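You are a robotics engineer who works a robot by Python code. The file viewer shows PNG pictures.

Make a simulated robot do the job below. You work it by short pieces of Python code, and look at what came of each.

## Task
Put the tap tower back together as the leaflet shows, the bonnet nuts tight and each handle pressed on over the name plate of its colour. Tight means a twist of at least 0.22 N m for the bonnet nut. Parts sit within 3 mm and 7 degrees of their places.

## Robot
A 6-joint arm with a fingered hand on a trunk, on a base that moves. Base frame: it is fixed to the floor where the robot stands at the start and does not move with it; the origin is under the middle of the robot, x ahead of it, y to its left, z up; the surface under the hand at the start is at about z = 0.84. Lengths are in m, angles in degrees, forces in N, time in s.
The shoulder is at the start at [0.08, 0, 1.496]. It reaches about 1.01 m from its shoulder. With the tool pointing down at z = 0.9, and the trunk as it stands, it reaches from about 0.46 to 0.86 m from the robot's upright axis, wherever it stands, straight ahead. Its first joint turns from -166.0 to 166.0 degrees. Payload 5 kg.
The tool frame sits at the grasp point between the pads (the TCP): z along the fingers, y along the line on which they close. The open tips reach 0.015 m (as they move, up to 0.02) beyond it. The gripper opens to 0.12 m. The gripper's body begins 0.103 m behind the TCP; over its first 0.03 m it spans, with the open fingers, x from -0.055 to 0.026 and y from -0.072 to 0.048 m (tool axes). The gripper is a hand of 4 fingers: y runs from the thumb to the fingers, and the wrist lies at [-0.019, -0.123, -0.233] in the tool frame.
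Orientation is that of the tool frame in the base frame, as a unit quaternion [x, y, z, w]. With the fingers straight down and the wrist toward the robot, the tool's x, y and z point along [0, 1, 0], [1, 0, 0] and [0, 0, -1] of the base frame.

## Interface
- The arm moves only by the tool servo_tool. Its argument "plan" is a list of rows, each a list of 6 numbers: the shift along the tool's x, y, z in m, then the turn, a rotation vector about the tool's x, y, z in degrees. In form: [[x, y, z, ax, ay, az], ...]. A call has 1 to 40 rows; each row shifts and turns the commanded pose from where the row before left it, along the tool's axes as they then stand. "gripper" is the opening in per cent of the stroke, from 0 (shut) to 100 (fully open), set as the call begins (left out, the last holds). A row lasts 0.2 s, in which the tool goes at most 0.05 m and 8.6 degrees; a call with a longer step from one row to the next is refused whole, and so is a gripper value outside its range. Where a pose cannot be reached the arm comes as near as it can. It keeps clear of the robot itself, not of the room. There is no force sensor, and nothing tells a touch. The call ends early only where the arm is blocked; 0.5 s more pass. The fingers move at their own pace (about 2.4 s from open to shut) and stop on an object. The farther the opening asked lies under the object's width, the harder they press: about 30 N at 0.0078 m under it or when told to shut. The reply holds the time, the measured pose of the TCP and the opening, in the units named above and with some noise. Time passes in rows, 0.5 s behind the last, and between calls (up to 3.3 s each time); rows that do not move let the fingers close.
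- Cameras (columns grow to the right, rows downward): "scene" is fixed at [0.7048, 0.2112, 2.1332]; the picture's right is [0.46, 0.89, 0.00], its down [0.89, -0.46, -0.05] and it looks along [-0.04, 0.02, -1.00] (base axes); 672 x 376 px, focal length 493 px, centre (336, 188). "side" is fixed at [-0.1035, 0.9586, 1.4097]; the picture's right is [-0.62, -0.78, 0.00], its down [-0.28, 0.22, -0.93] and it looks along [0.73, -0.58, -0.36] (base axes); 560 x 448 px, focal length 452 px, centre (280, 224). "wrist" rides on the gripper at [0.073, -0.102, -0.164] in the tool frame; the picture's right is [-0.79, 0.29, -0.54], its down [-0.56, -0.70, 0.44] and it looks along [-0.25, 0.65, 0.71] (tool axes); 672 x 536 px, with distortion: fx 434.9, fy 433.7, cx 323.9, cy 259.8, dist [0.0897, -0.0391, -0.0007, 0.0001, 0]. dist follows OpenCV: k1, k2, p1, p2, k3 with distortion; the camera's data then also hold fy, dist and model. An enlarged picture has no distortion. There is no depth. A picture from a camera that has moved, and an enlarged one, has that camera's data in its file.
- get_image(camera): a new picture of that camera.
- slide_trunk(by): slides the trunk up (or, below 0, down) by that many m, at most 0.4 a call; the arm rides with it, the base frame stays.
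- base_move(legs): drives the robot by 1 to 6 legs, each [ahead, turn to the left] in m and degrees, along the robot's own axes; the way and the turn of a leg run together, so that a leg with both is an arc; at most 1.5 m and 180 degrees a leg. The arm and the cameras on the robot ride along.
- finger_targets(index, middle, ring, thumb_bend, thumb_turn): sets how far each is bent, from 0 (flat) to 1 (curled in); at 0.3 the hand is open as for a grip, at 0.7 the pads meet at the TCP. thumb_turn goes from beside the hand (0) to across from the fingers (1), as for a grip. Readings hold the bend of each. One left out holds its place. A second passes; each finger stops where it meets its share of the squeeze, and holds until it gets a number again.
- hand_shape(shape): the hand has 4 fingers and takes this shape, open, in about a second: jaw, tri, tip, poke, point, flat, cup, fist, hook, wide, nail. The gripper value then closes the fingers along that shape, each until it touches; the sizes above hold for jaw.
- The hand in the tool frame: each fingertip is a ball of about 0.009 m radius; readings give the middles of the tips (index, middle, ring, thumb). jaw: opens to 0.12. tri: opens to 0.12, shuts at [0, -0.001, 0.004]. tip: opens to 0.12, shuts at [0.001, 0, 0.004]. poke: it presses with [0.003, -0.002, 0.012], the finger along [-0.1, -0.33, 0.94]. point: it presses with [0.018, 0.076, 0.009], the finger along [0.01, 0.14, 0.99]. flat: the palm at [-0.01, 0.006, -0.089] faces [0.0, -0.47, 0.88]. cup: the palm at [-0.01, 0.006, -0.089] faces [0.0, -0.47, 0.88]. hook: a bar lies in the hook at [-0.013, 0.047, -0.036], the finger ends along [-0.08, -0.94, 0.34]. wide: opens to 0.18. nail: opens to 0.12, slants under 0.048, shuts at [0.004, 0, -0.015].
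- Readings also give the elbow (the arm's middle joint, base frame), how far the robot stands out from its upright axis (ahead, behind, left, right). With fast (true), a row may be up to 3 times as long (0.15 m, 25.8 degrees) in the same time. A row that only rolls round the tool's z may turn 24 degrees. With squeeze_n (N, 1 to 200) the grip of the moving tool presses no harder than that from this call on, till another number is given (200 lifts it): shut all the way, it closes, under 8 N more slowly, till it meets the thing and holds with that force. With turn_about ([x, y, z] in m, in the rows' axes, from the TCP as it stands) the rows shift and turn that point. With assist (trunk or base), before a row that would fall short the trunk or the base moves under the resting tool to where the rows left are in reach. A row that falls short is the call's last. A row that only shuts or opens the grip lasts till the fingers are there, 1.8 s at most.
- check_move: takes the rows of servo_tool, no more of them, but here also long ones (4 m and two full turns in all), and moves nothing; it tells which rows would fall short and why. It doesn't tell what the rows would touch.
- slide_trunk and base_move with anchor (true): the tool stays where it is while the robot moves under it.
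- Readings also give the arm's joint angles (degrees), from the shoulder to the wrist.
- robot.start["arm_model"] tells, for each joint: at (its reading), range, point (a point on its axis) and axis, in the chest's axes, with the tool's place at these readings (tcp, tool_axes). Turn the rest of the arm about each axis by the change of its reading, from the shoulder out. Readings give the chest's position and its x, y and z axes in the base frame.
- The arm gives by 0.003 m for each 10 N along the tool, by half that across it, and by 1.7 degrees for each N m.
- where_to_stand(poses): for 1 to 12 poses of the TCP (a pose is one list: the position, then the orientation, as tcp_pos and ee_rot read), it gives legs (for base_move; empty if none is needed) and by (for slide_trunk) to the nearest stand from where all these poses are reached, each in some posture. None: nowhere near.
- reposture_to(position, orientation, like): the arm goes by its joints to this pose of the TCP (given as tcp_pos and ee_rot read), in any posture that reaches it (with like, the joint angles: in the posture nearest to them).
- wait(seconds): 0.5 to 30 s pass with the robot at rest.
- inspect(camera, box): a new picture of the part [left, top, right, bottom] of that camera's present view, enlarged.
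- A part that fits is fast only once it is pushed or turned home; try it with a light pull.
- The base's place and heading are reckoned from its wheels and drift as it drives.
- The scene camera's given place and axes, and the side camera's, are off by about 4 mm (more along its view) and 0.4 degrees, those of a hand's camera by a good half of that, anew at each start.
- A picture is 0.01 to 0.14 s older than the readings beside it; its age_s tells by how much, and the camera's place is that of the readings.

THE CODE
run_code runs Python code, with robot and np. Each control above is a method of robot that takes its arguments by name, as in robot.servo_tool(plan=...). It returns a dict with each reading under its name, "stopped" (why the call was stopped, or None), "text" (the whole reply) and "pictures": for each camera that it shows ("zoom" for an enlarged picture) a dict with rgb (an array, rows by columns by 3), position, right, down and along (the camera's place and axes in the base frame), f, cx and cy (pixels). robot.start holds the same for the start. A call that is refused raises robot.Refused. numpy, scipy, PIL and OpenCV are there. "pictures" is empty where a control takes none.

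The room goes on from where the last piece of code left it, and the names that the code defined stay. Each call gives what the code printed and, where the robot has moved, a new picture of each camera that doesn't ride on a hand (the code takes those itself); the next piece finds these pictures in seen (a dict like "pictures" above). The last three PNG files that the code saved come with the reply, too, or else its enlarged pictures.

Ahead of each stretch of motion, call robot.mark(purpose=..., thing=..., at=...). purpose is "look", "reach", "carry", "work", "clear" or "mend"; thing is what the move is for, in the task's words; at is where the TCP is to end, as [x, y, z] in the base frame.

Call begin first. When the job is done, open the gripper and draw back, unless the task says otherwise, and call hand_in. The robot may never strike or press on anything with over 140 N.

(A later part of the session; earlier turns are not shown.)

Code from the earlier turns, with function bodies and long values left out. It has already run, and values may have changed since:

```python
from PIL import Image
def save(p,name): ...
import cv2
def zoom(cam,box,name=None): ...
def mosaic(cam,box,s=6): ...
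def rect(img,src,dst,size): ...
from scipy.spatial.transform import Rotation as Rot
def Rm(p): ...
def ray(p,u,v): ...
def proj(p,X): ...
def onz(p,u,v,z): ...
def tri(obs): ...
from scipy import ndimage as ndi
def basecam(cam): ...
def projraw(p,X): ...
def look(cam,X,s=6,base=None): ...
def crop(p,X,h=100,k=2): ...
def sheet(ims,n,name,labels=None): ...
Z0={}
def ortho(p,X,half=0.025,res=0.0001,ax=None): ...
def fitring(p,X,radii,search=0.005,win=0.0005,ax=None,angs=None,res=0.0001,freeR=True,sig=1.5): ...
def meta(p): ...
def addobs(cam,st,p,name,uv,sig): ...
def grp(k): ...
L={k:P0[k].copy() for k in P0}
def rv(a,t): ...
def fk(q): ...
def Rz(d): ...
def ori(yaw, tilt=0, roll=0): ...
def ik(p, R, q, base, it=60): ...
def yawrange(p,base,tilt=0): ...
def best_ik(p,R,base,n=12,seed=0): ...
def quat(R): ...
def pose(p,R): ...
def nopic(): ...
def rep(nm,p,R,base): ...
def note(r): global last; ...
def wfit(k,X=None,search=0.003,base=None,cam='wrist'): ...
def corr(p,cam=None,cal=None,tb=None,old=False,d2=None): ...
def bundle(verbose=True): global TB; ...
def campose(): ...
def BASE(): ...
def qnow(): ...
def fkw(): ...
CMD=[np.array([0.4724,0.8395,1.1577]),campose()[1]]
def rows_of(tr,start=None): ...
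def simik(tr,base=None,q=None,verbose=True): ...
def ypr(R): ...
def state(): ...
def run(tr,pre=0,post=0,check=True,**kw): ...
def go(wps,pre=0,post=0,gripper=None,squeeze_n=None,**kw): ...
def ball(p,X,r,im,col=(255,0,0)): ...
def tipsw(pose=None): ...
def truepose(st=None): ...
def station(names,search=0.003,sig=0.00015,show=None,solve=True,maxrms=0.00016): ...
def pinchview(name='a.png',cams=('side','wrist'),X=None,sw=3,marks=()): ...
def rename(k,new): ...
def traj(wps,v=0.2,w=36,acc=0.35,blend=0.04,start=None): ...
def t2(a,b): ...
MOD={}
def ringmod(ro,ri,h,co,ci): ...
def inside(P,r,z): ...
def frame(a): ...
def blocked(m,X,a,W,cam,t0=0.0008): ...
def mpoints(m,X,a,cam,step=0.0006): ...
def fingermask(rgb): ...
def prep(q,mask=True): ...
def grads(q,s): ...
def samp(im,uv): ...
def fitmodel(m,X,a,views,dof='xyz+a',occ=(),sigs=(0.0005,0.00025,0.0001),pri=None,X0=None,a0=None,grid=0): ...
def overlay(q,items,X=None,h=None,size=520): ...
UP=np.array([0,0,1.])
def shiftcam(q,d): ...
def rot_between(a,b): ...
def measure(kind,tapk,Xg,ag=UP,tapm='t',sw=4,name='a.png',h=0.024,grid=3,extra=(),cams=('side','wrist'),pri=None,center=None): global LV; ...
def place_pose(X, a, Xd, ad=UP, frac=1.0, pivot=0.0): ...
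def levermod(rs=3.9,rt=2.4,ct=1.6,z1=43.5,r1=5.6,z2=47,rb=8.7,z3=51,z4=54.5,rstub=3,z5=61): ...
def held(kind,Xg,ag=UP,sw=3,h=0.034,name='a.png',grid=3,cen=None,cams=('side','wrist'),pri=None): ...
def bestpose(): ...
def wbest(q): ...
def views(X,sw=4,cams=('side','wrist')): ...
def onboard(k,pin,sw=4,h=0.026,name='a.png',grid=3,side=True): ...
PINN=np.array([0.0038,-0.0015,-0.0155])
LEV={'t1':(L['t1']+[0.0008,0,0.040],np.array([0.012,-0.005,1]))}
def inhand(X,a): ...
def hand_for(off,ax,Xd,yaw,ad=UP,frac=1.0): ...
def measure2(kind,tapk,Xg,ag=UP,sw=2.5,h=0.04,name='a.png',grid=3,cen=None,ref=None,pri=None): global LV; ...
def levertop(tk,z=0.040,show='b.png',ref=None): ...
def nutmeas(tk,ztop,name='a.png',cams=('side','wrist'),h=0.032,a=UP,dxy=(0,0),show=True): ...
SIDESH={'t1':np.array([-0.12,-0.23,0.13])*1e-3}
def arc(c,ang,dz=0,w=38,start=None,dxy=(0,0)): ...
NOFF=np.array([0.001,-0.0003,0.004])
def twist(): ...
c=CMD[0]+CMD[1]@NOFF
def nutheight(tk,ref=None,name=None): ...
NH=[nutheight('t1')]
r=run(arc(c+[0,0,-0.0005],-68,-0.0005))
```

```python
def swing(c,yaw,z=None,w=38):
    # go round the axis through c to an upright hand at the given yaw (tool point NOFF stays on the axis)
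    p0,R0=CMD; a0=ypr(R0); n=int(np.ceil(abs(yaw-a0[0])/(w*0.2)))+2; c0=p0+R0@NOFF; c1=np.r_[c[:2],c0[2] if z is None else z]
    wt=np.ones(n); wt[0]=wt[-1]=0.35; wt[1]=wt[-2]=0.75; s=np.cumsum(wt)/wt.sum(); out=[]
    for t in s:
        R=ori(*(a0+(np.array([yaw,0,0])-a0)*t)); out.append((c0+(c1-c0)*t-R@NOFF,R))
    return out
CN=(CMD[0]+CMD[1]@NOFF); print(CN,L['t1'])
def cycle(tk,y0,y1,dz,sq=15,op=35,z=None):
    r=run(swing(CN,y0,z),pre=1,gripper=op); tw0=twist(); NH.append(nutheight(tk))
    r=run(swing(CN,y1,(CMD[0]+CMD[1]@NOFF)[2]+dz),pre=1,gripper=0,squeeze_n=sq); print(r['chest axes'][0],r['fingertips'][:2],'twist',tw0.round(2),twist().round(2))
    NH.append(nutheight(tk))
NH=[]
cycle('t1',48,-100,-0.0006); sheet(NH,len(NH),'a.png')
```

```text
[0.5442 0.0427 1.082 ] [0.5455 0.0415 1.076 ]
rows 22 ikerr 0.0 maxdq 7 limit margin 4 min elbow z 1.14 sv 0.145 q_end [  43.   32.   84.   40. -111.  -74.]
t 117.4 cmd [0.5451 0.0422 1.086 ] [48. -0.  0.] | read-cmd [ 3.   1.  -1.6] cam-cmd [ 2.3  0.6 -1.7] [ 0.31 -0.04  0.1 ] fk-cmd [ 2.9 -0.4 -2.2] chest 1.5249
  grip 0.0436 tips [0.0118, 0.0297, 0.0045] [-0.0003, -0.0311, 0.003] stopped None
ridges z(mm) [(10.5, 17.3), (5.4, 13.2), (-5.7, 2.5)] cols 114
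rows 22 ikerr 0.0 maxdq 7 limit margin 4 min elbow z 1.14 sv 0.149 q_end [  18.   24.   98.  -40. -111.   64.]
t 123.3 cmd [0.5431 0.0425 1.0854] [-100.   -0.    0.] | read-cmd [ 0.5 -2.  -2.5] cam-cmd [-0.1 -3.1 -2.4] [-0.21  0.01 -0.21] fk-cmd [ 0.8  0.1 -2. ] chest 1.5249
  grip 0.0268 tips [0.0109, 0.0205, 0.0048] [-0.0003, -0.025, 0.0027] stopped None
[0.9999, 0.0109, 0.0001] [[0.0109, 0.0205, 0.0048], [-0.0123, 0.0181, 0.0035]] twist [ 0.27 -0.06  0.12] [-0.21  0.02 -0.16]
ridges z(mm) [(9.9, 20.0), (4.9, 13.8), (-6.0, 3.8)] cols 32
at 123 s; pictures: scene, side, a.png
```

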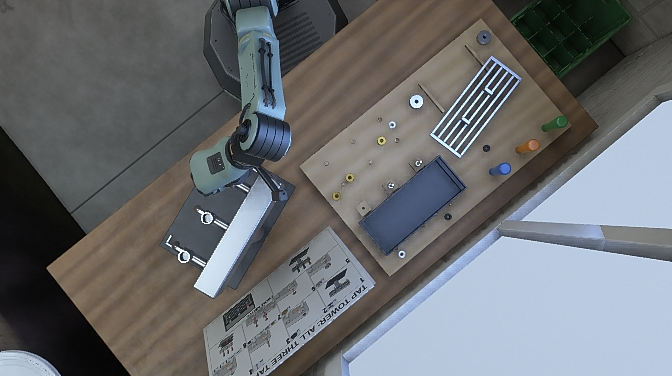

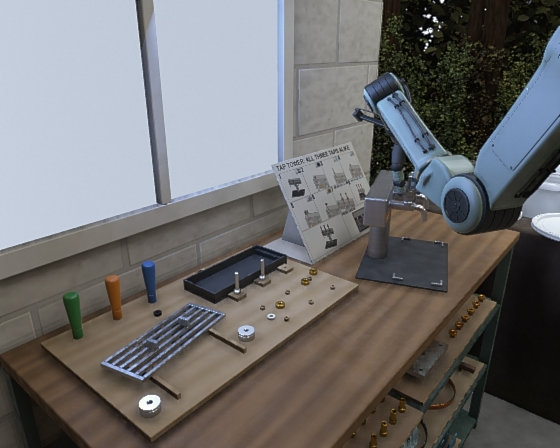

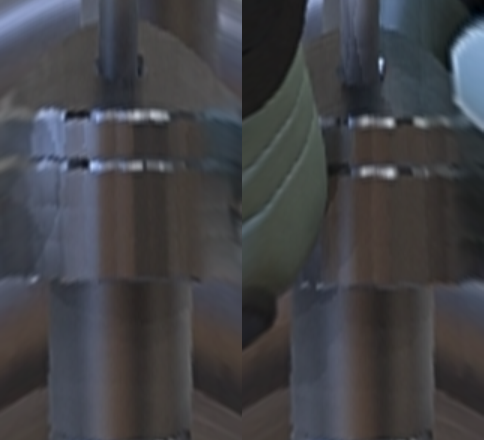

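```python
def nutheight(tk,ref=None,name=None):
    Xt=L[tk]; q=views(Xt+[0,0,0.004],3,('side',))[0]; shiftcam(q,SIDESH[tk]); d=q['position']-Xt; ph=np.arctan2(d[1],d[0])
    th=ph+np.radians(np.arange(-80,80.1,1)); z=np.arange(0.022,-0.022,-0.00005)
    W=Xt+np.stack(np.broadcast_arrays(0.0172*np.cos(th)[None],0.0172*np.sin(th)[None],z[:,None]),-1)
    uv=proj(q,W).astype(np.float32)-0.5; im=cv2.remap(q['rgb'],uv[...,0],uv[...,1],cv2.INTER_CUBIC)
    m=cv2.remap(q['mask'].astype(np.uint8),uv[...,0],uv[...,1],cv2.INTER_NEAREST)>0
    g=im.astype(float).mean(2); ridge=ndi.gaussian_filter(g,(5,1))-ndi.gaussian_filter(g,(16,1)); ridge[m]=0
    sel=(np.abs(np.degrees(th-ph))<62)&(m[180:480].mean(0)<0.15)
    pr=ridge[:,sel].mean(1) if sel.any() else np.zeros(len(z))
    sc=pr[:-100]+pr[100:]; ok=(z[:-100]>0.002)&(z[:-100]<0.014); i=np.argmax(np.where(ok,sc,-99))
    HT.append(z[i]*1e3); print('  nut edge height %.2f mm (strength %.0f, cols %d)'%(z[i]*1e3,sc[i],sel.sum()))
    return cv2.resize(im,None,fx=1.2,fy=0.4,interpolation=cv2.INTER_AREA)
HT=[];NH=[nutheight('t1')]
import io,contextlib
def cycle(tk,y0,y1,dz,sq=15,op=35,z=None):
    with contextlib.redirect_stdout(io.StringIO()) as o: r=run(swing(CN,y0,z),pre=1,gripper=op)
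    if r['stopped']: print(o.getvalue()); raise Exception('stopped')
    tw0=twist(); NH.append(nutheight(tk))
    with contextlib.redirect_stdout(io.StringIO()) as o: r=run(swing(CN,y1,(CMD[0]+CMD[1]@NOFF)[2]+dz),pre=1,gripper=0,squeeze_n=sq)
    print('t',r['t'],'stop',r['stopped'],r['chest axes'][0],'tips',r['fingertips'][0],r['fingertips'][1],r['fingertips'][3],'twist',tw0.round(2),twist().round(2),'true-cmd',((bestpose()[0]-CMD[0])*1e3).round(1))
    NH.append(nutheight(tk)); return HT[-2]-HT[-1],twist()[2]
for i in range(3):
    d,tw=cycle('t1',48,-100,-0.0006)
    if d<0.4 or tw>0.35: break
sheet(NH,len(NH),'a.png')
```

```text
nut edge height 9.90 mm (strength 33, cols 31)
  nut edge height 9.80 mm (strength 34, cols 124)
t 135.0 stop None [0.9999, 0.011, 0.0002] tips [0.012, 0.0192, 0.0044] [-0.0113, 0.018, 0.005] [0.0004, -0.0262, 0.0038] twist [0.02 0.08 0.2 ] [-0.42 -0.12 -0.32] true-cmd [ 0.6 -2.4 -0.2]
  nut edge height 9.25 mm (strength 35, cols 23)
  nut edge height 9.20 mm (strength 39, cols 111)
t 146.6 stop None [0.9999, 0.011, 0.0004] tips [0.0124, 0.0203, 0.0047] [-0.0109, 0.0205, 0.0051] [0.0, -0.024, 0.0029] twist [ 0.08 -0.25  0.23] [-0.24 -0.1   0.04] true-cmd [ 0.1 -1.2 -0.4]
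  nut edge height 8.65 mm (strength 59, cols 18)
  nut edge height 8.50 mm (strength 23, cols 124)
t 158.8 stop None [0.9999, 0.011, 0.0001] tips [0.0111, 0.0206, 0.0047] [-0.0118, 0.021, 0.0048] [0.0002, -0.0243, 0.0032] twist [0.03 0.09 0.19] [-0.05  0.09  0.1 ] true-cmd [1.6 0.2 1.3]
  nut edge height 8.00 mm (strength 60, cols 35)
at 159 s; pictures: scene, side, a.png
```

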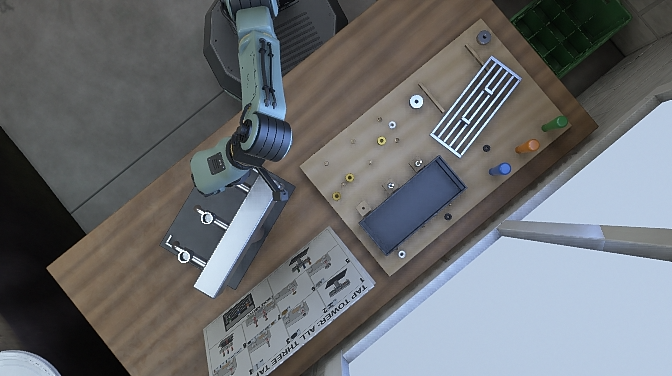

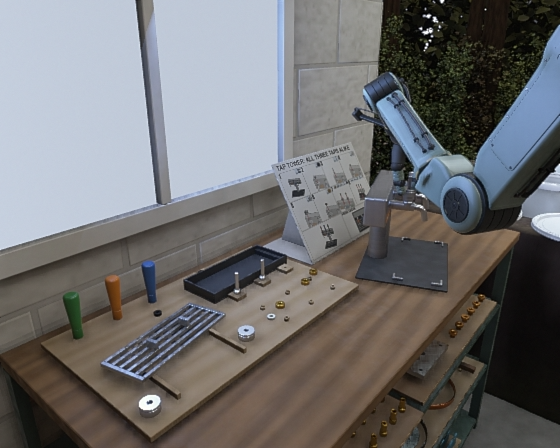

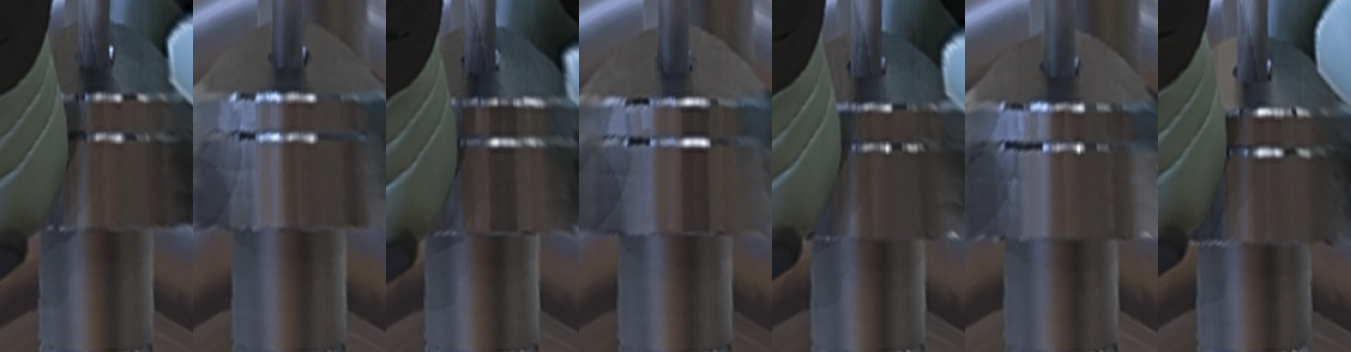

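```python
def towercheck(ks_=('t2','t3')):
    for k in ks_:
        q=views(L[k],4,('scene',))[0]; q['mask'][:]=False
        X,a,s=fitmodel(MOD['t'],L[k],UP,[q],'xy',grid=3); print(k,((X-L[k])*1e3).round(2),round(s,2))
towercheck()
NH=NH[-1:]
for i in range(2):
    d,tw=cycle('t1',48,-100,-0.0006)
    if d<0.4 or tw>0.35: break
towercheck(); sheet(NH,len(NH),'a.png')
```

```text
t2 [0.09 0.41 0.  ] 1.93
t3 [0.07 0.44 0.  ] 1.86
  nut edge height 7.95 mm (strength 39, cols 124)
t 170.1 stop None [0.9999, 0.011, 0.0006] tips [0.0111, 0.0204, 0.0047] [-0.0121, 0.0199, 0.0038] [-0.0001, -0.0246, 0.0026] twist [-0.07 -0.04  0.14] [ 0.19  0.09 -0.01] true-cmd [-1.1 -0.6  0.8]
  nut edge height 7.40 mm (strength 37, cols 16)
  nut edge height 7.35 mm (strength 20, cols 124)
t 181.6 stop None [0.9999, 0.011, 0.0001] tips [0.0116, 0.02, 0.0048] [-0.0128, 0.0193, 0.004] [-0.0011, -0.0249, 0.0026] twist [-0.28 -0.17  0.08] [-0.25 -0.17 -0.06] true-cmd [ 0.8 -0.9  1.4]
  nut edge height 6.85 mm (strength 41, cols 19)
t2 [0.09 0.41 0.  ] 1.93
t3 [0.08 0.45 0.  ] 1.86
at 182 s; pictures: scene, side, a.png
```

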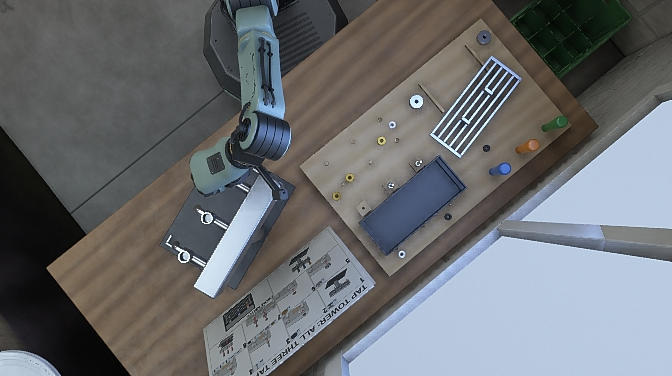

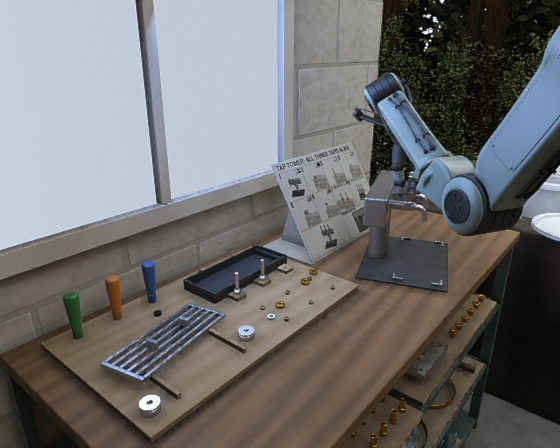

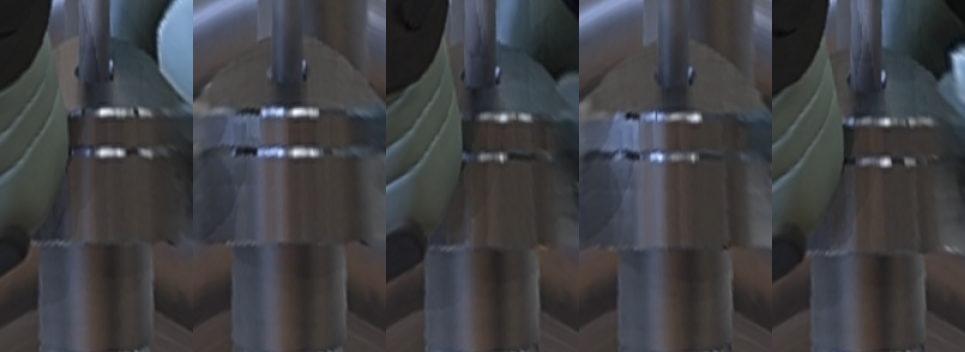

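```python
def facet():
    # ortho view of the nut's top plane in tool axes, from the wrist camera
    p,R=bestpose(); X=p+R@[0.001,0,-0.001]; q=wbest(look('wrist',X,s=4)); return ortho(q,X,0.024,0.00012,ax=(R[:,1],R[:,0]))
def part(y1,dz=0,**kw):
    with contextlib.redirect_stdout(io.StringIO()) as o: r=run(swing(CN,y1,(CMD[0]+CMD[1]@NOFF)[2]+dz),**kw)
    print('yaw',y1,'t',r['t'],'stop',r['stopped'],r['chest axes'][0],'grip',r['grip_width'],'tips',r['fingertips'][0],r['fingertips'][1],r['fingertips'][3],'twist',twist().round(2),'true-cmd',((bestpose()[0]-CMD[0])*1e3).round(1))
NH=[];FA=[]
part(48,pre=1,gripper=35); NH.append(nutheight('t1'))
run([],post=1,gripper=0,squeeze_n=15); FA.append(facet())
part(-25,-0.0002); NH.append(nutheight('t1')); FA.append(facet())
sheet(FA,len(FA),'a.png')
```

```text
yaw 48 t 187.6 stop None [0.9999, 0.011, -0.0002] grip 0.0425 tips [0.0119, 0.0294, 0.0055] [-0.0118, 0.0295, 0.0043] [0.0004, -0.0311, 0.0031] twist [0.07 0.16 0.17] true-cmd [ 0.9 -0.3  2. ]
  nut edge height 6.75 mm (strength 22, cols 124)
t 189.1 cmd [0.5451 0.0422 1.0824] [48. -0.  0.] | read-cmd [ 0.9 -0.3  2.3] cam-cmd [1.  0.8 1.6] [0.05 0.33 0.11] fk-cmd [0.7 0.7 2.8] chest 1.5258
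  grip 0.0261 tips [0.0118, 0.0188, 0.0049] [0.0003, -0.0244, 0.0036] stopped None
yaw -25 t 191.9 stop None [0.9999, 0.011, 0.0] grip 0.0248 tips [0.0114, 0.0204, 0.0052] [-0.0126, 0.019, 0.0037] [-0.0008, -0.0247, 0.0029] twist [ 0.3  -0.15 -0.1 ] true-cmd [1.1 0.2 2.3]
  nut edge height 6.55 mm (strength 45, cols 66)
at 192 s; pictures: scene, side, a.png
```

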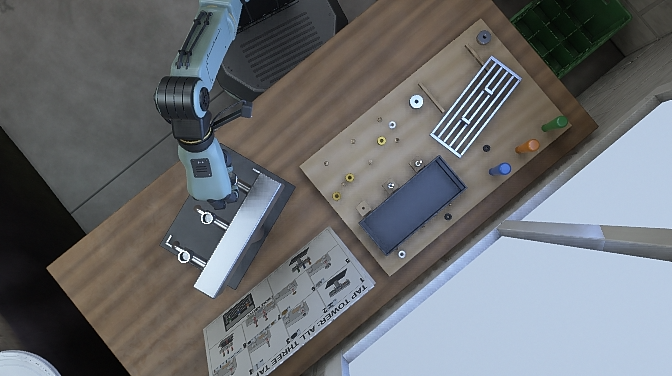

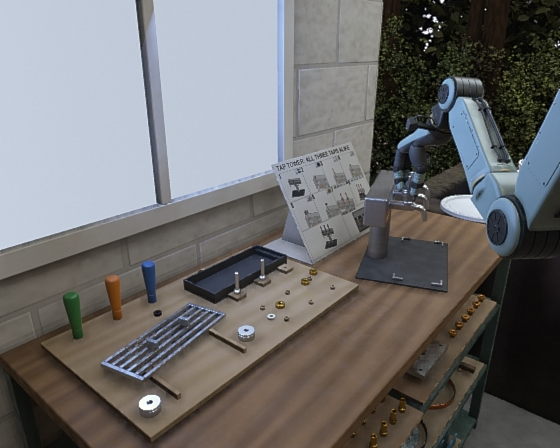

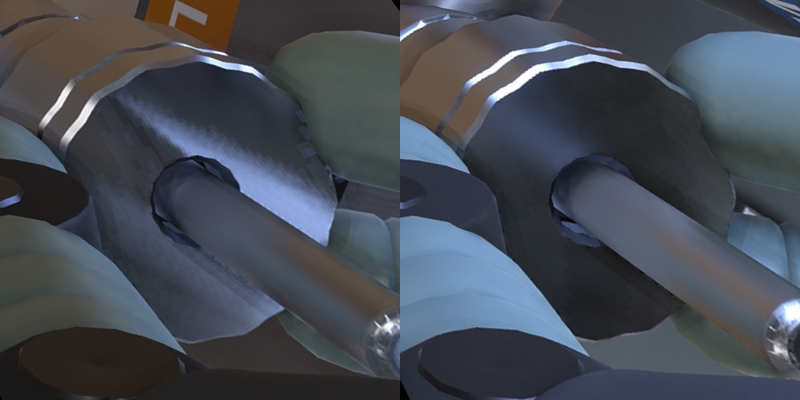

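```python
part(-65,-0.0001); NH.append(nutheight('t1')); FA.append(facet())
if twist()[2]<0.4:
    part(-100,-0.0001); NH.append(nutheight('t1')); FA.append(facet())
sheet(FA,len(FA),'a.png')
```

```text
yaw -65 t 193.9 stop None [0.9999, 0.011, 0.0] grip 0.0247 tips [0.0114, 0.0204, 0.0052] [-0.012, 0.0199, 0.005] [-0.0018, -0.0245, 0.0027] twist [-0.18 -0.17  0.31] true-cmd [1.9 0.5 1.8]
  nut edge height 6.35 mm (strength 11, cols 45)
yaw -100 t 195.8 stop None [0.9999, 0.011, -0.0002] grip 0.025 tips [0.0119, 0.0198, 0.0053] [-0.0119, 0.0214, 0.0051] [-0.0014, -0.0253, 0.0033] twist [0.12 0.06 0.52] true-cmd [ 2.8 -0.1  2.8]
  nut edge height 6.30 mm (strength 34, cols 20)
at 196 s; pictures: scene, side, a.png
```

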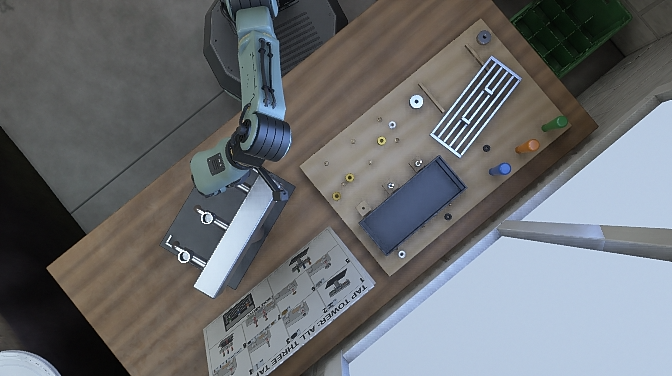

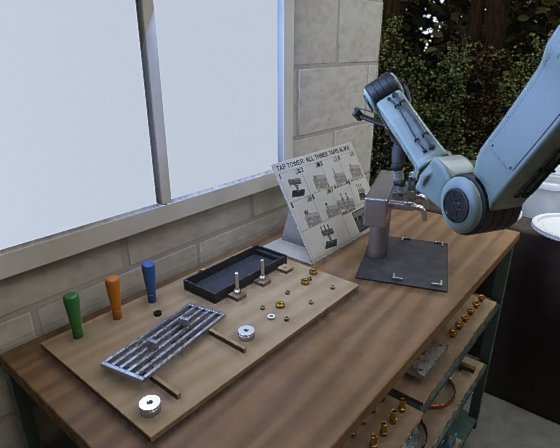

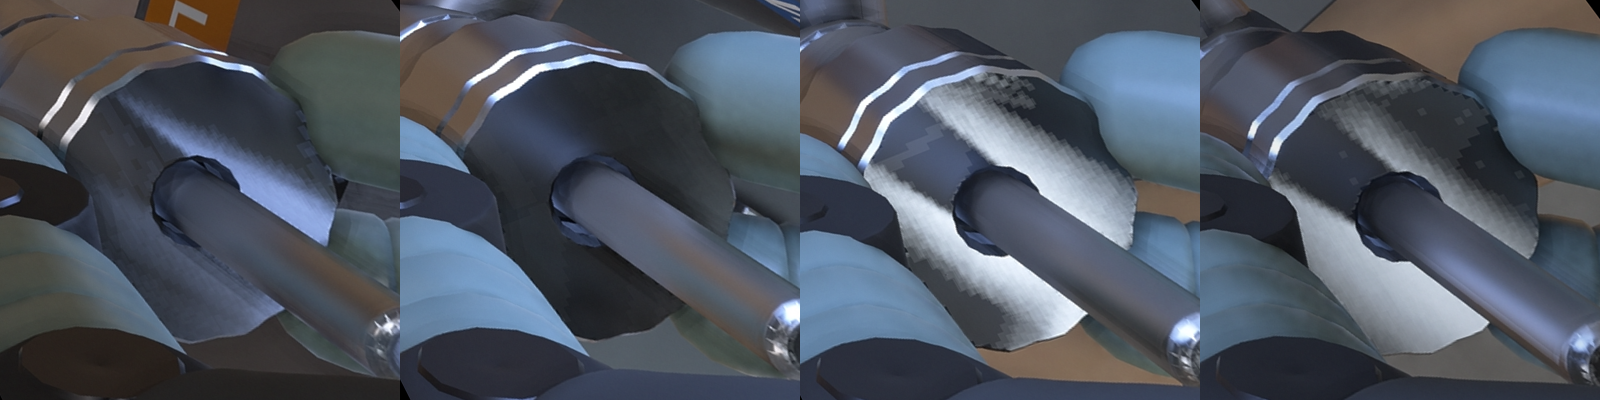

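```python
def phase(q,X,N=16,r0=0.0166,full=False,refit=True):
    q=prep(q)
    if refit:
        m=dict(MOD['n']); X,_,s=fitmodel(m,X,UP,[q],'xy',grid=2.5,occ=[(MOD['l'],X+[0,0,0.033],UP)])
    th=np.radians(np.arange(0,360,1.)); rr=np.arange(r0-0.001,r0+0.001,0.00003)
    W=X+np.stack(np.broadcast_arrays(rr[:,None]*np.cos(th),rr[:,None]*np.sin(th),0*rr[:,None]),-1); uv=proj(q,W).astype(np.float32)-0.5
    im=cv2.remap(q['rgb'],uv[...,0],uv[...,1],cv2.INTER_CUBIC).astype(float); mk=cv2.remap(q['mask'].astype(np.uint8),uv[...,0],uv[...,1],cv2.INTER_NEAREST).any(0)
    g=np.linalg.norm(np.gradient(ndi.gaussian_filter(np.sqrt(im),(2,0.7,0)),axis=0),axis=2); g=np.sqrt(g); g-=g.mean(0); g[:,mk]=0
    from scipy.signal import correlate
    res=[]
    for ph in np.arange(0,360/N,0.5):
        t=((np.degrees(th)-ph)%(360/N))/(360/N); d=np.abs(t-0.5)*2   # 1 at corners
        off=(d-0.5)*FAMP/0.00003; rows=np.arange(len(rr))[:,None]+off[None]
        gg=ndi.map_coordinates(g,[rows,np.broadcast_to(np.arange(360),rows.shape)],order=1,mode='nearest')
        res.append(ndi.uniform_filter1d(gg,45,axis=1,mode='wrap').max(0).sum())
    res=np.array(res); return (res.argmax()*0.5,round(float(res.max()-res.min()),2))
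FAMP=0.0005
q=corr(Z0['scene','nutB'],'scene'); 
for N in(12,14,16,18,20): print(N,phase(q,L['nutB'],N),phase(corr(Z0['wrist','nutB'],old=True),L['nutB'],N))
def nutphase(tk,z=0.0068,N=16): X=L[tk]+[0,0,z]; return phase(wbest(look('wrist',X,s=4)),X,N)
nopic()
```

```text
12 (np.float64(27.5), 6.47) (np.float64(5.0), 6.44)
14 (np.float64(23.5), 9.97) (np.float64(23.0), 3.24)
16 (np.float64(20.0), 12.53) (np.float64(20.0), 169.64)
18 (np.float64(17.5), 11.77) (np.float64(15.5), 5.93)
20 (np.float64(15.5), 7.22) (np.float64(12.5), 8.21)
at 196 s; pictures: n.png
```

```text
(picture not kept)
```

```python
print('phase',nutphase('t1'))
part(-45,-0.0015,pre=1,gripper=35); print('phase',nutphase('t1'))
run([],post=1,gripper=0,squeeze_n=25); print('phase',nutphase('t1'),twist())
part(-63); print('phase',nutphase('t1'))
part(-81); print('phase',nutphase('t1')); nutheight('t1'); towercheck(); nopic()
```

```text
phase (np.float64(4.0), 58.4)
yaw -45 t 199.5 stop None [0.9999, 0.011, -0.0001] grip 0.0421 tips [0.0113, 0.0297, 0.0044] [-0.0117, 0.0301, 0.0047] [-0.0005, -0.031, 0.0036] twist [-0.05 -0.13  0.23] true-cmd [1.2 0.4 2.2]
phase (np.float64(6.5), 84.08)
t 200.6 cmd [0.5437 0.0417 1.0805] [-45.  -0.   0.] | read-cmd [1.8 0.3 2.1] cam-cmd [ 1.4 -1.5  2. ] [-0.01 -0.09  0.11] fk-cmd [1.8 1.  3.3] chest 1.5258
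  grip 0.0289 tips [0.0109, 0.0213, 0.0048] [0.0006, -0.0287, 0.0037] stopped None
phase (np.float64(6.5), 63.88) [-0.0295 -0.0942  0.0936]
yaw -63 t 202.0 stop None [0.9999, 0.0111, -0.0004] grip 0.0245 tips [0.0114, 0.0192, 0.0043] [-0.0122, 0.0196, 0.0044] [-0.0036, -0.0235, 0.0027] twist [-0.14  0.04  0.32] true-cmd [2.3 1.  2.2]
phase (np.float64(4.0), 71.81)
yaw -81 t 203.4 stop None [0.9999, 0.0104, 0.0016] grip 0.0235 tips [0.012, 0.0213, 0.0045] [-0.0122, 0.0165, 0.0027] [-0.0013, -0.0233, 0.0032] twist [-0.17 -0.06  0.39] true-cmd [-2.6 -1.3  2. ]
phase (np.float64(20.0), 48.07)
  nut edge height 11.30 mm (strength 15, cols 22)
t2 [0.09 0.41 0.  ] 1.92
t3 [0.08 0.45 0.  ] 1.86
at 203 s; pictures: scene, side, n.png
```

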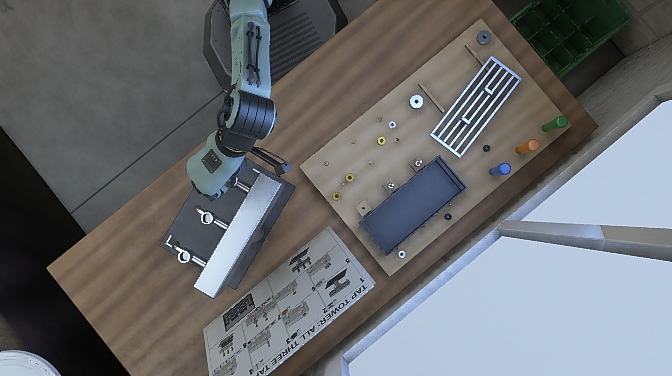

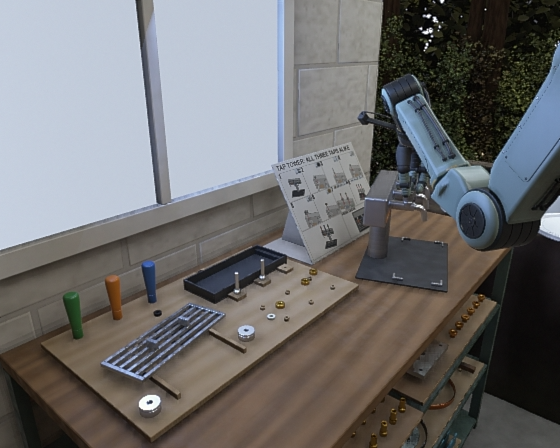

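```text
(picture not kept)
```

```python
def wfull():
    z=zoom('wrist',[0,0,672,536]); z['cam']='wrist'; return wbest(z)
def wtiles():
    out=[]
    for box in ([0,0,336,268],[0,268,336,536],[336,0,672,268],[336,268,672,536]):
        z=zoom('wrist',box); z['cam']='wrist'; out.append(wbest(z))
    return out
Wa=wtiles(); twa=twist(); ra=dict(last)
robot.mark(purpose="clear",thing="bonnet nut of the first tap",at=list(CMD[0]))
run([],post=1,gripper=35); Wb=wtiles(); print(twa,twist(),ra['joint angles'],last['joint angles'],nutphase('t1')); nutheight('t1')
def mos(W): return np.vstack([np.hstack([W[0]['rgb'][:536],W[2]['rgb'][:536]]),np.hstack([W[1]['rgb'][:536],W[3]['rgb'][:536]])])
Image.fromarray(cv2.resize(mos(Wa),None,fx=0.7,fy=0.7,interpolation=cv2.INTER_AREA)).save('a.png')
```

```text
t 204.9 cmd [0.5432 0.0422 1.0805] [-81.  -0.   0.] | read-cmd [ 1.7 -0.   2.6] cam-cmd [ 2.4 -0.1  1.9] [-0.15 -0.09  0.31] fk-cmd [ 2.1 -0.9  2.1] chest 1.5251
  grip 0.0436 tips [0.0107, 0.0304, 0.0057] [0.0012, -0.0322, 0.0025] stopped None
[-0.1678 -0.0595  0.3911] [-0.1166 -0.0647  0.2332] [20.8, 19.5, 0.0, 104.8, -32.5, -101.8, 47.1] [20.7, 19.8, 0.0, 104.6, -32.5, -101.9, 47.4] (np.float64(21.5), 105.37)
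  nut edge height 6.45 mm (strength 18, cols 23)
at 205 s; pictures: scene, side, a.png
```

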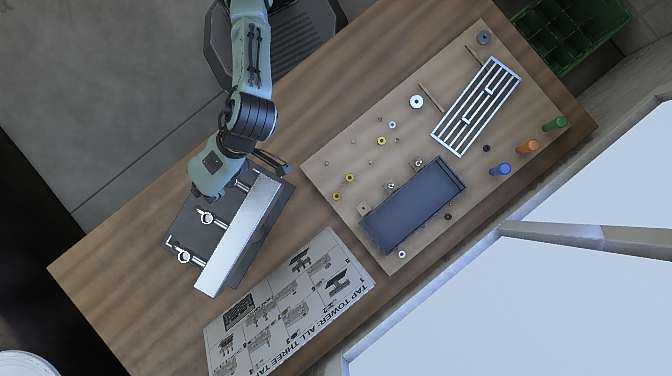

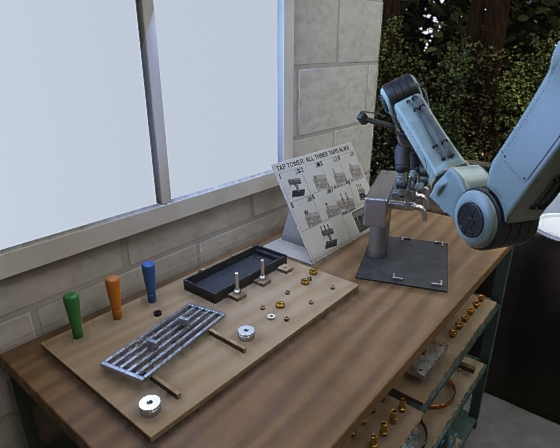

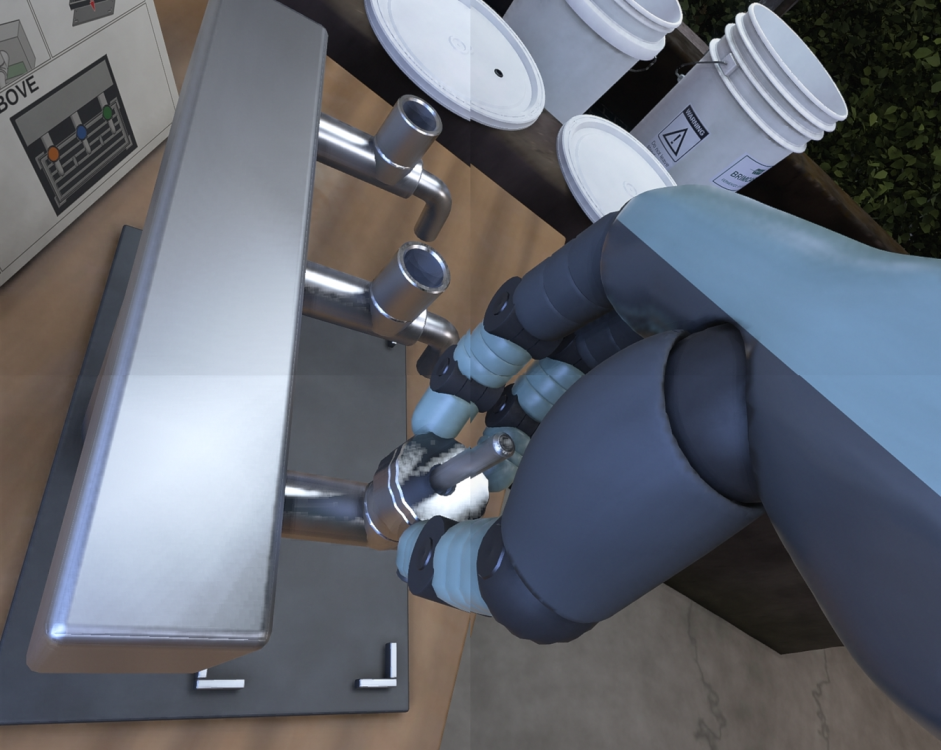

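```python
R_=ori(-10,0,2); G=np.r_[L['cC'][:2],0.8675]; tgt=G-R_@PINN
robot.mark(purpose="reach",thing="brass collar for the first tap",at=list(tgt))
r=go([(CMD[0]+[0,0,0.062],ori(-65),0.1),([0.61,0.20,1.135],ori(-25)),(tgt+[0,0.005,0.14],R_),(tgt+[0,0,0.065],R_)],blend=[0.015,0.06,0.05,0])
r=note(robot.hand_shape(shape="nail"))
F=station(['cC','cB','cA'],solve=False)
e=onboard('cC',PINN)
```

```text
rows 17 ikerr 0.1 maxdq 7 limit margin 11 min elbow z 1.15 sv 0.132 q_end [ 12.  18.  78.   3. -59.  -1.]
t 208.6 cmd [0.6787 0.2301 0.9169] [-10.  -0.   2.] | read-cmd [0.6 0.7 0.8] cam-cmd [-0.3  1.1  0.8] [-0.04  0.19  0.24] fk-cmd [ 0.7 -0.3  0.3] chest 1.5251
  grip 0.0431 tips [0.0107, 0.0304, 0.0057] [0.0012, -0.0322, 0.0025] stopped None
  cC [0.52 0.19] [ 5.08 10.52] 0.07 ok
  cB [0.45 0.14] [ 5.08 10.43] 0.03 ok
cC seen-L [ 0.28 -0.63  0.  ] part-pinch [ -0.52  -0.79 -67.02] tool [-3.14 -0.32 66.96] score 1.05 true-cmd [0.8 0.1 0.9]
at 210 s; pictures: scene, side, a.png
```

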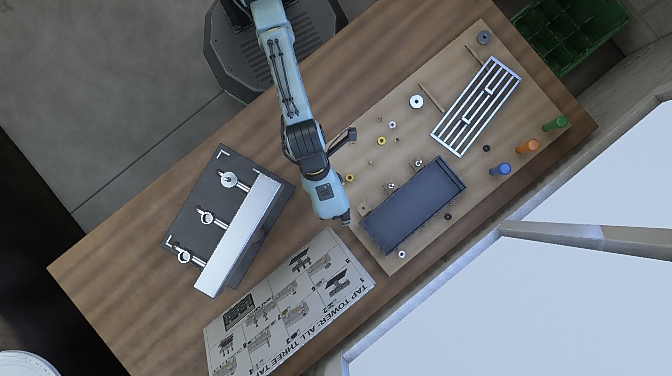

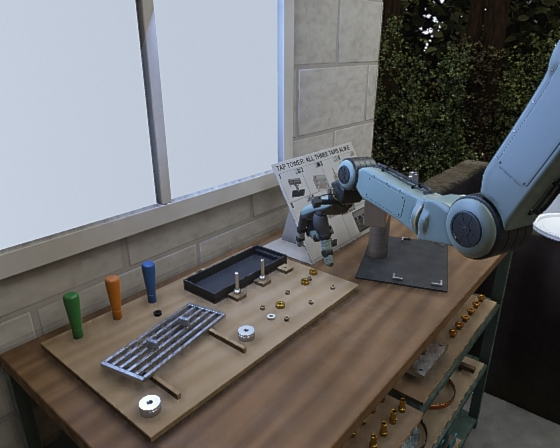

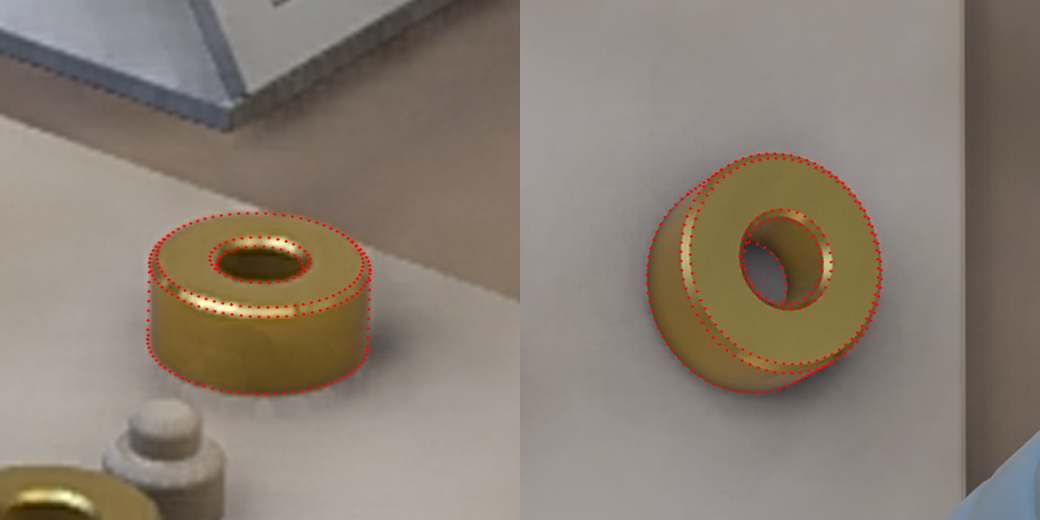

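```python
tgt=np.r_[CMD[0][:2]+e[:2],0.8512]
r=go([(tgt+[0,0,0.024],CMD[1],0.03),(tgt,CMD[1],0.035)],blend=0.005,gripper=27); print(r['chest axes'][0])
e=onboard('cC',PINN,name='b.png')
def lat(e): 
    t=CMD[1].T@np.r_[e[:2],0]; return t
print(lat(e)*1e3)
```

```text
rows 11 ikerr 0.1 maxdq 1 limit margin 56 min elbow z 1.15 sv 0.110 q_end [ 12.  19.  66.   3. -48.  -2.]
t 212.1 cmd [0.6781 0.2294 0.8512] [-10.  -0.   2.] | read-cmd [1.1 0.5 3. ] cam-cmd [2.3 0.5 3.6] [-0.11  0.04  0.16] fk-cmd [ 2.1 -0.9  3. ] chest 1.5251
  grip 0.032 tips [0.003, 0.0253, -0.015] [0.0037, -0.027, -0.0166] stopped None
[0.9999, 0.011, -0.0002]
cC seen-L [ 0.4  -0.94  0.  ] part-pinch [-0.94 -0.13 -3.6 ] tool [-0.41 -0.9   3.59] score 0.98 true-cmd [ 1.8 -0.   3.2]
[-0.2879 -0.9015 -0.0101]
at 212 s; pictures: scene, side, b.png
```

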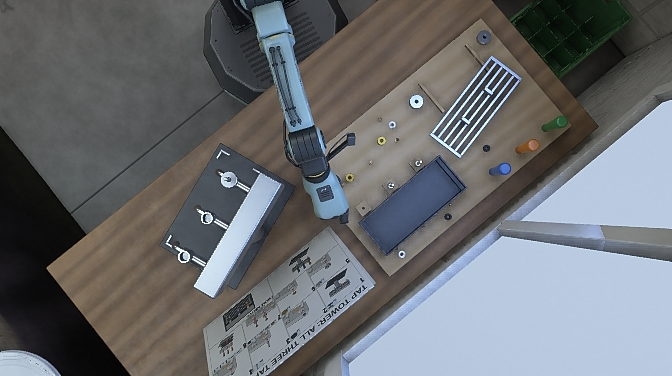

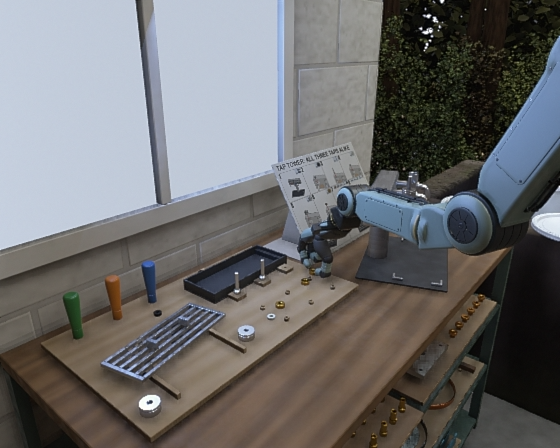

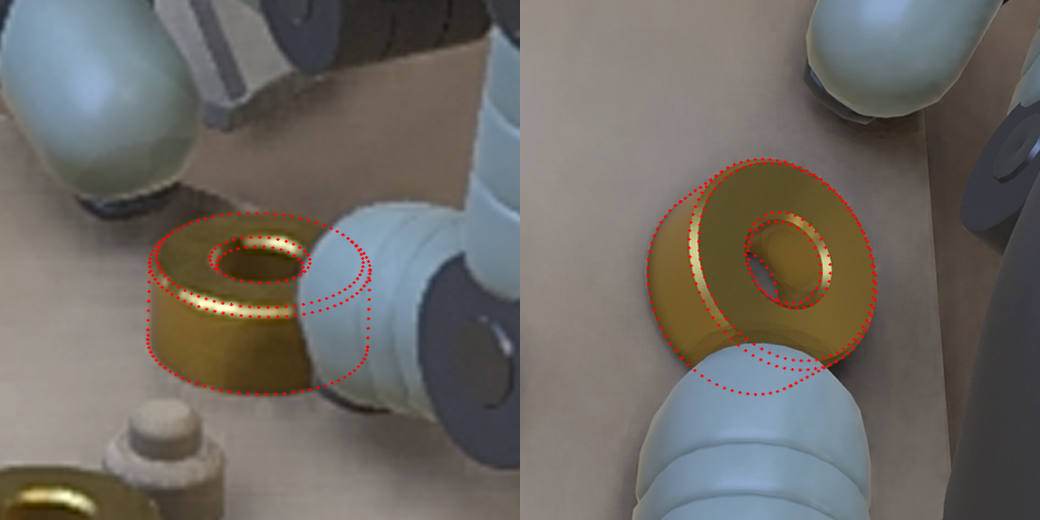

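```python
r=run([(CMD[0]+[e[0],e[1],-0.003],CMD[1])]); print(r['chest axes'][0])
r=run([],post=1,gripper=0,squeeze_n=6); print(r['chest axes'][0])
robot.mark(purpose="carry",thing="brass collar for the first tap",at=[0.547,0.04,1.08])
r=go([(CMD[0]+[0,0,0.03],CMD[1])],v=0.04)
p,R=bestpose(); Xc,Ac=held('c',p+R@[0.0038,-0.002,-0.014],h=0.024,sw=5)
LEV['t1']=levertop('t1',ref=(MOD['n'],L['t1']+[0,0,0.0068]))
```

```text
rows 1 ikerr 0.1 maxdq 1 limit margin 63 min elbow z 1.15 sv 0.109 q_end [ 12.  19.  65.   3. -47.  -2.]
t 212.8 cmd [0.6772 0.2292 0.8482] [-10.  -0.   2.] | read-cmd [ 2.1 -0.   1.8] cam-cmd [1.1 0.5 1.5] [-0.11  0.14  0.17] fk-cmd [1.5 0.5 1.6] chest 1.5251
  grip 0.032 tips [0.003, 0.0253, -0.015] [0.0037, -0.027, -0.0166] stopped None
[0.9999, 0.011, -0.0001]
t 214.3 cmd [0.6772 0.2292 0.8482] [-10.  -0.   2.] | read-cmd [ 2.2 -0.1  2.1] cam-cmd [1.3 0.4 1.7] [-0.12  0.12  0.16] fk-cmd [1.5 0.5 1.6] chest 1.5251
  grip 0.0168 tips [0.005, 0.0161, -0.015] [0.0025, -0.0209, -0.0159] stopped None
[0.9999, 0.011, 0.0]
rows 5 ikerr 0.1 maxdq 1 limit margin 62 min elbow z 1.15 sv 0.111 q_end [ 12.  18.  72.   3. -53.  -2.]
t 215.7 cmd [0.6772 0.2292 0.8782] [-10.  -0.   2.] | read-cmd [0.4 0.8 1.9] cam-cmd [-0.7  0.2  1.1] [-0.08  0.11  0.1 ] fk-cmd [ 1.3 -0.3  2.2] chest 1.5251
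  grip 0.016 tips [0.0032, 0.016, -0.0152] [0.0029, -0.0194, -0.0167] stopped None
held [0.6774 0.233  0.8969] d [1.2 0.  2.8] axis [-0.013  0.009  1.   ] tilt 0.9 tool [ 0.0043  0.0002 -0.0175] score 2.09
scene [ 0.22  0.32 -0.  ]
side [-1.16 -1.03 -0.67]
lever [ 1.45  1.07 40.85] [-0.024  0.021  0.999] 2.3
at 216 s; pictures: scene, side, a.png, b.png
```

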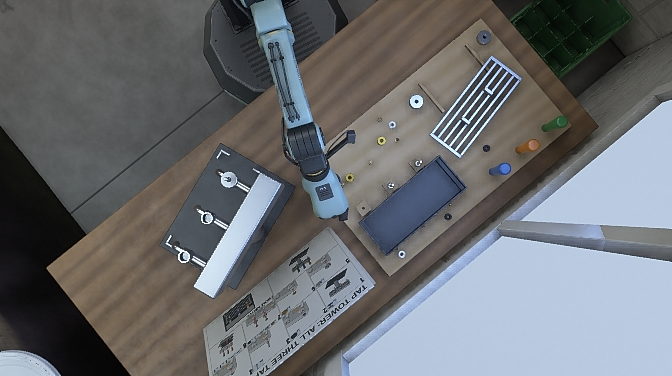

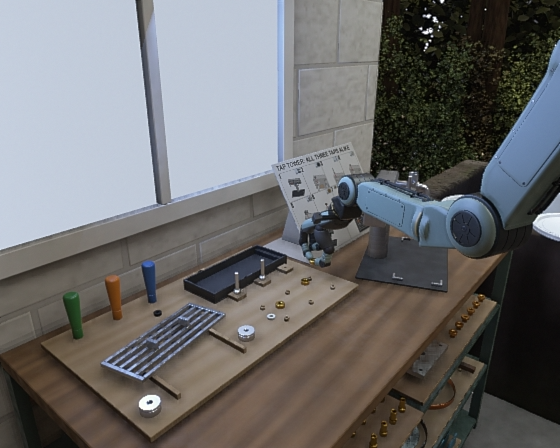

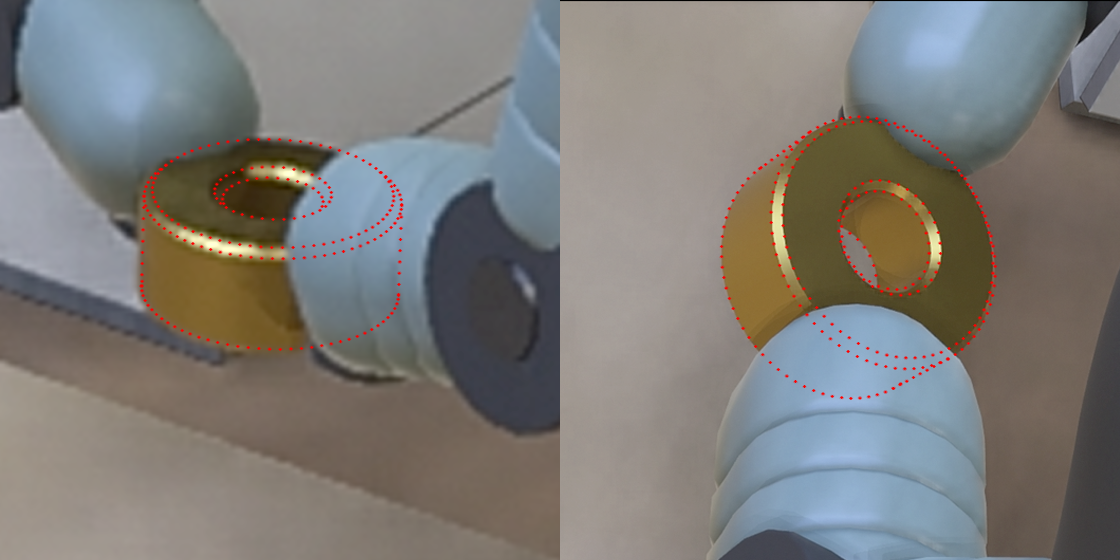

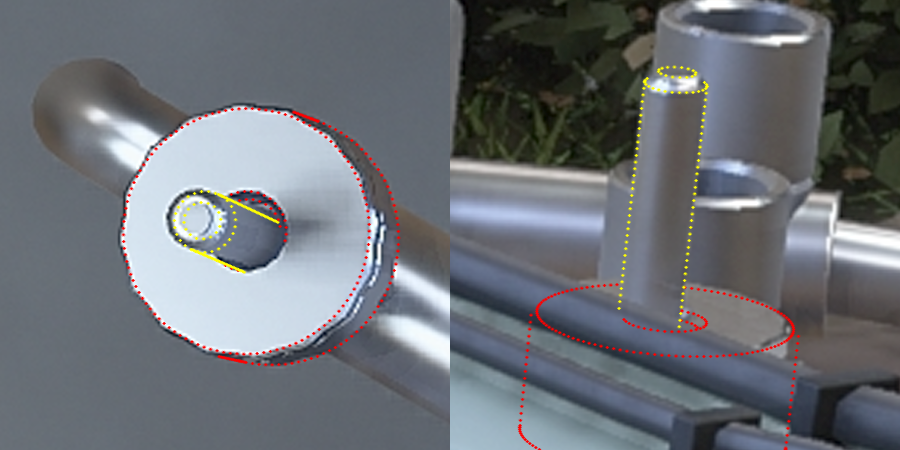

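```python
LEV['t1']=(L['t1']+[0.0004,0.0002,0.0403],UP.copy())
def measure3(kind,tk,Xg,ag=UP,sw=2.5,h=0.04,name='a.png',cen=None,nut=True,grid=3,pri=None):
    # part against the standing lever; side camera by its stored shift, wrist camera shifted onto tap/nut + lever
    Xt=L[tk]; Xl,al=LEV[tk]; cen=Xt+[0,0,0.025] if cen is None else cen; V=views(cen,sw)
    mref,Xr=(MOD['n'],Xt+[0,0,NZ]) if nut else (MOD['t'],Xt)
    shiftcam(V[0],SIDESH[tk])
    X,a,s=fitmodel(mref,Xr,UP,V[1:],'img',occ=[(MOD[kind],Xg,ag),(MOD['l'],Xl,al)],grid=3); shiftcam(V[1],X-Xr); sh=(X-Xr)*1e3
    X,a,s2=fitmodel(MOD[kind],Xg,ag,V,'xyz+a',grid=grid,occ=[(MOD['l'],Xl,al)],pri=pri); hb=MOD[kind]['P'][:,1].min()
    print('wrist shift',sh.round(2),round(s,2),'| part top-tap',((X-Xt)*1e3).round(2),'bottom-levertop',((X+a*hb-Xl)*1e3).round(2),'axis',a.round(3),'tilt',np.degrees(np.arccos(a[2])).round(1),'score',round(s2,2))
    sheet([overlay(q,[(mref,Xr,UP),(MOD[kind],X,a),(MOD['l'],Xl,al)],cen,h,560) for q in V],2,name)
    return X,a
NZ=0.0068
off=np.array([0.004,-0.001,-0.0165]); R_=ori(0,0,2); Xd=LEV['t1'][0]+[0,0,0.017]; tgt=Xd-R_@off-[0.001,0,0.002]
r=go([([0.665,0.235,1.04],CMD[1]),([0.60,0.17,1.135],R_),(tgt+[0,0,0.016],R_,0.15),(tgt,R_,0.05)],blend=[0.06,0.05,0.012,0],acc=0.25)
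Xc,Ac=measure3('c','t1',Xd)
```

```text
rows 17 ikerr 0.0 maxdq 6 limit margin 14 min elbow z 1.15 sv 0.122 q_end [ 41.  22. 106.  25. -99. -29.]
t 219.4 cmd [0.5459 0.0383 1.1147] [ 0. -0.  2.] | read-cmd [ 1.2 -0.9  1.2] cam-cmd [ 1.6 -1.7  2.4] [-0.02  0.18 -0.06] fk-cmd [ 2.3 -2.6  1.6] chest 1.5251
  grip 0.0155 tips [0.0043, 0.0156, -0.0148] [0.0043, -0.0199, -0.0163] stopped None
wrist shift [ 0.58 -0.53  0.69] 0.96 | part top-tap [ 0.96 -0.62 55.5 ] bottom-levertop [ 1.11 -0.73  5.22] axis [-0.055 -0.009  0.998] tilt 3.2 score 2.22
at 219 s; pictures: scene, side, a.png
```

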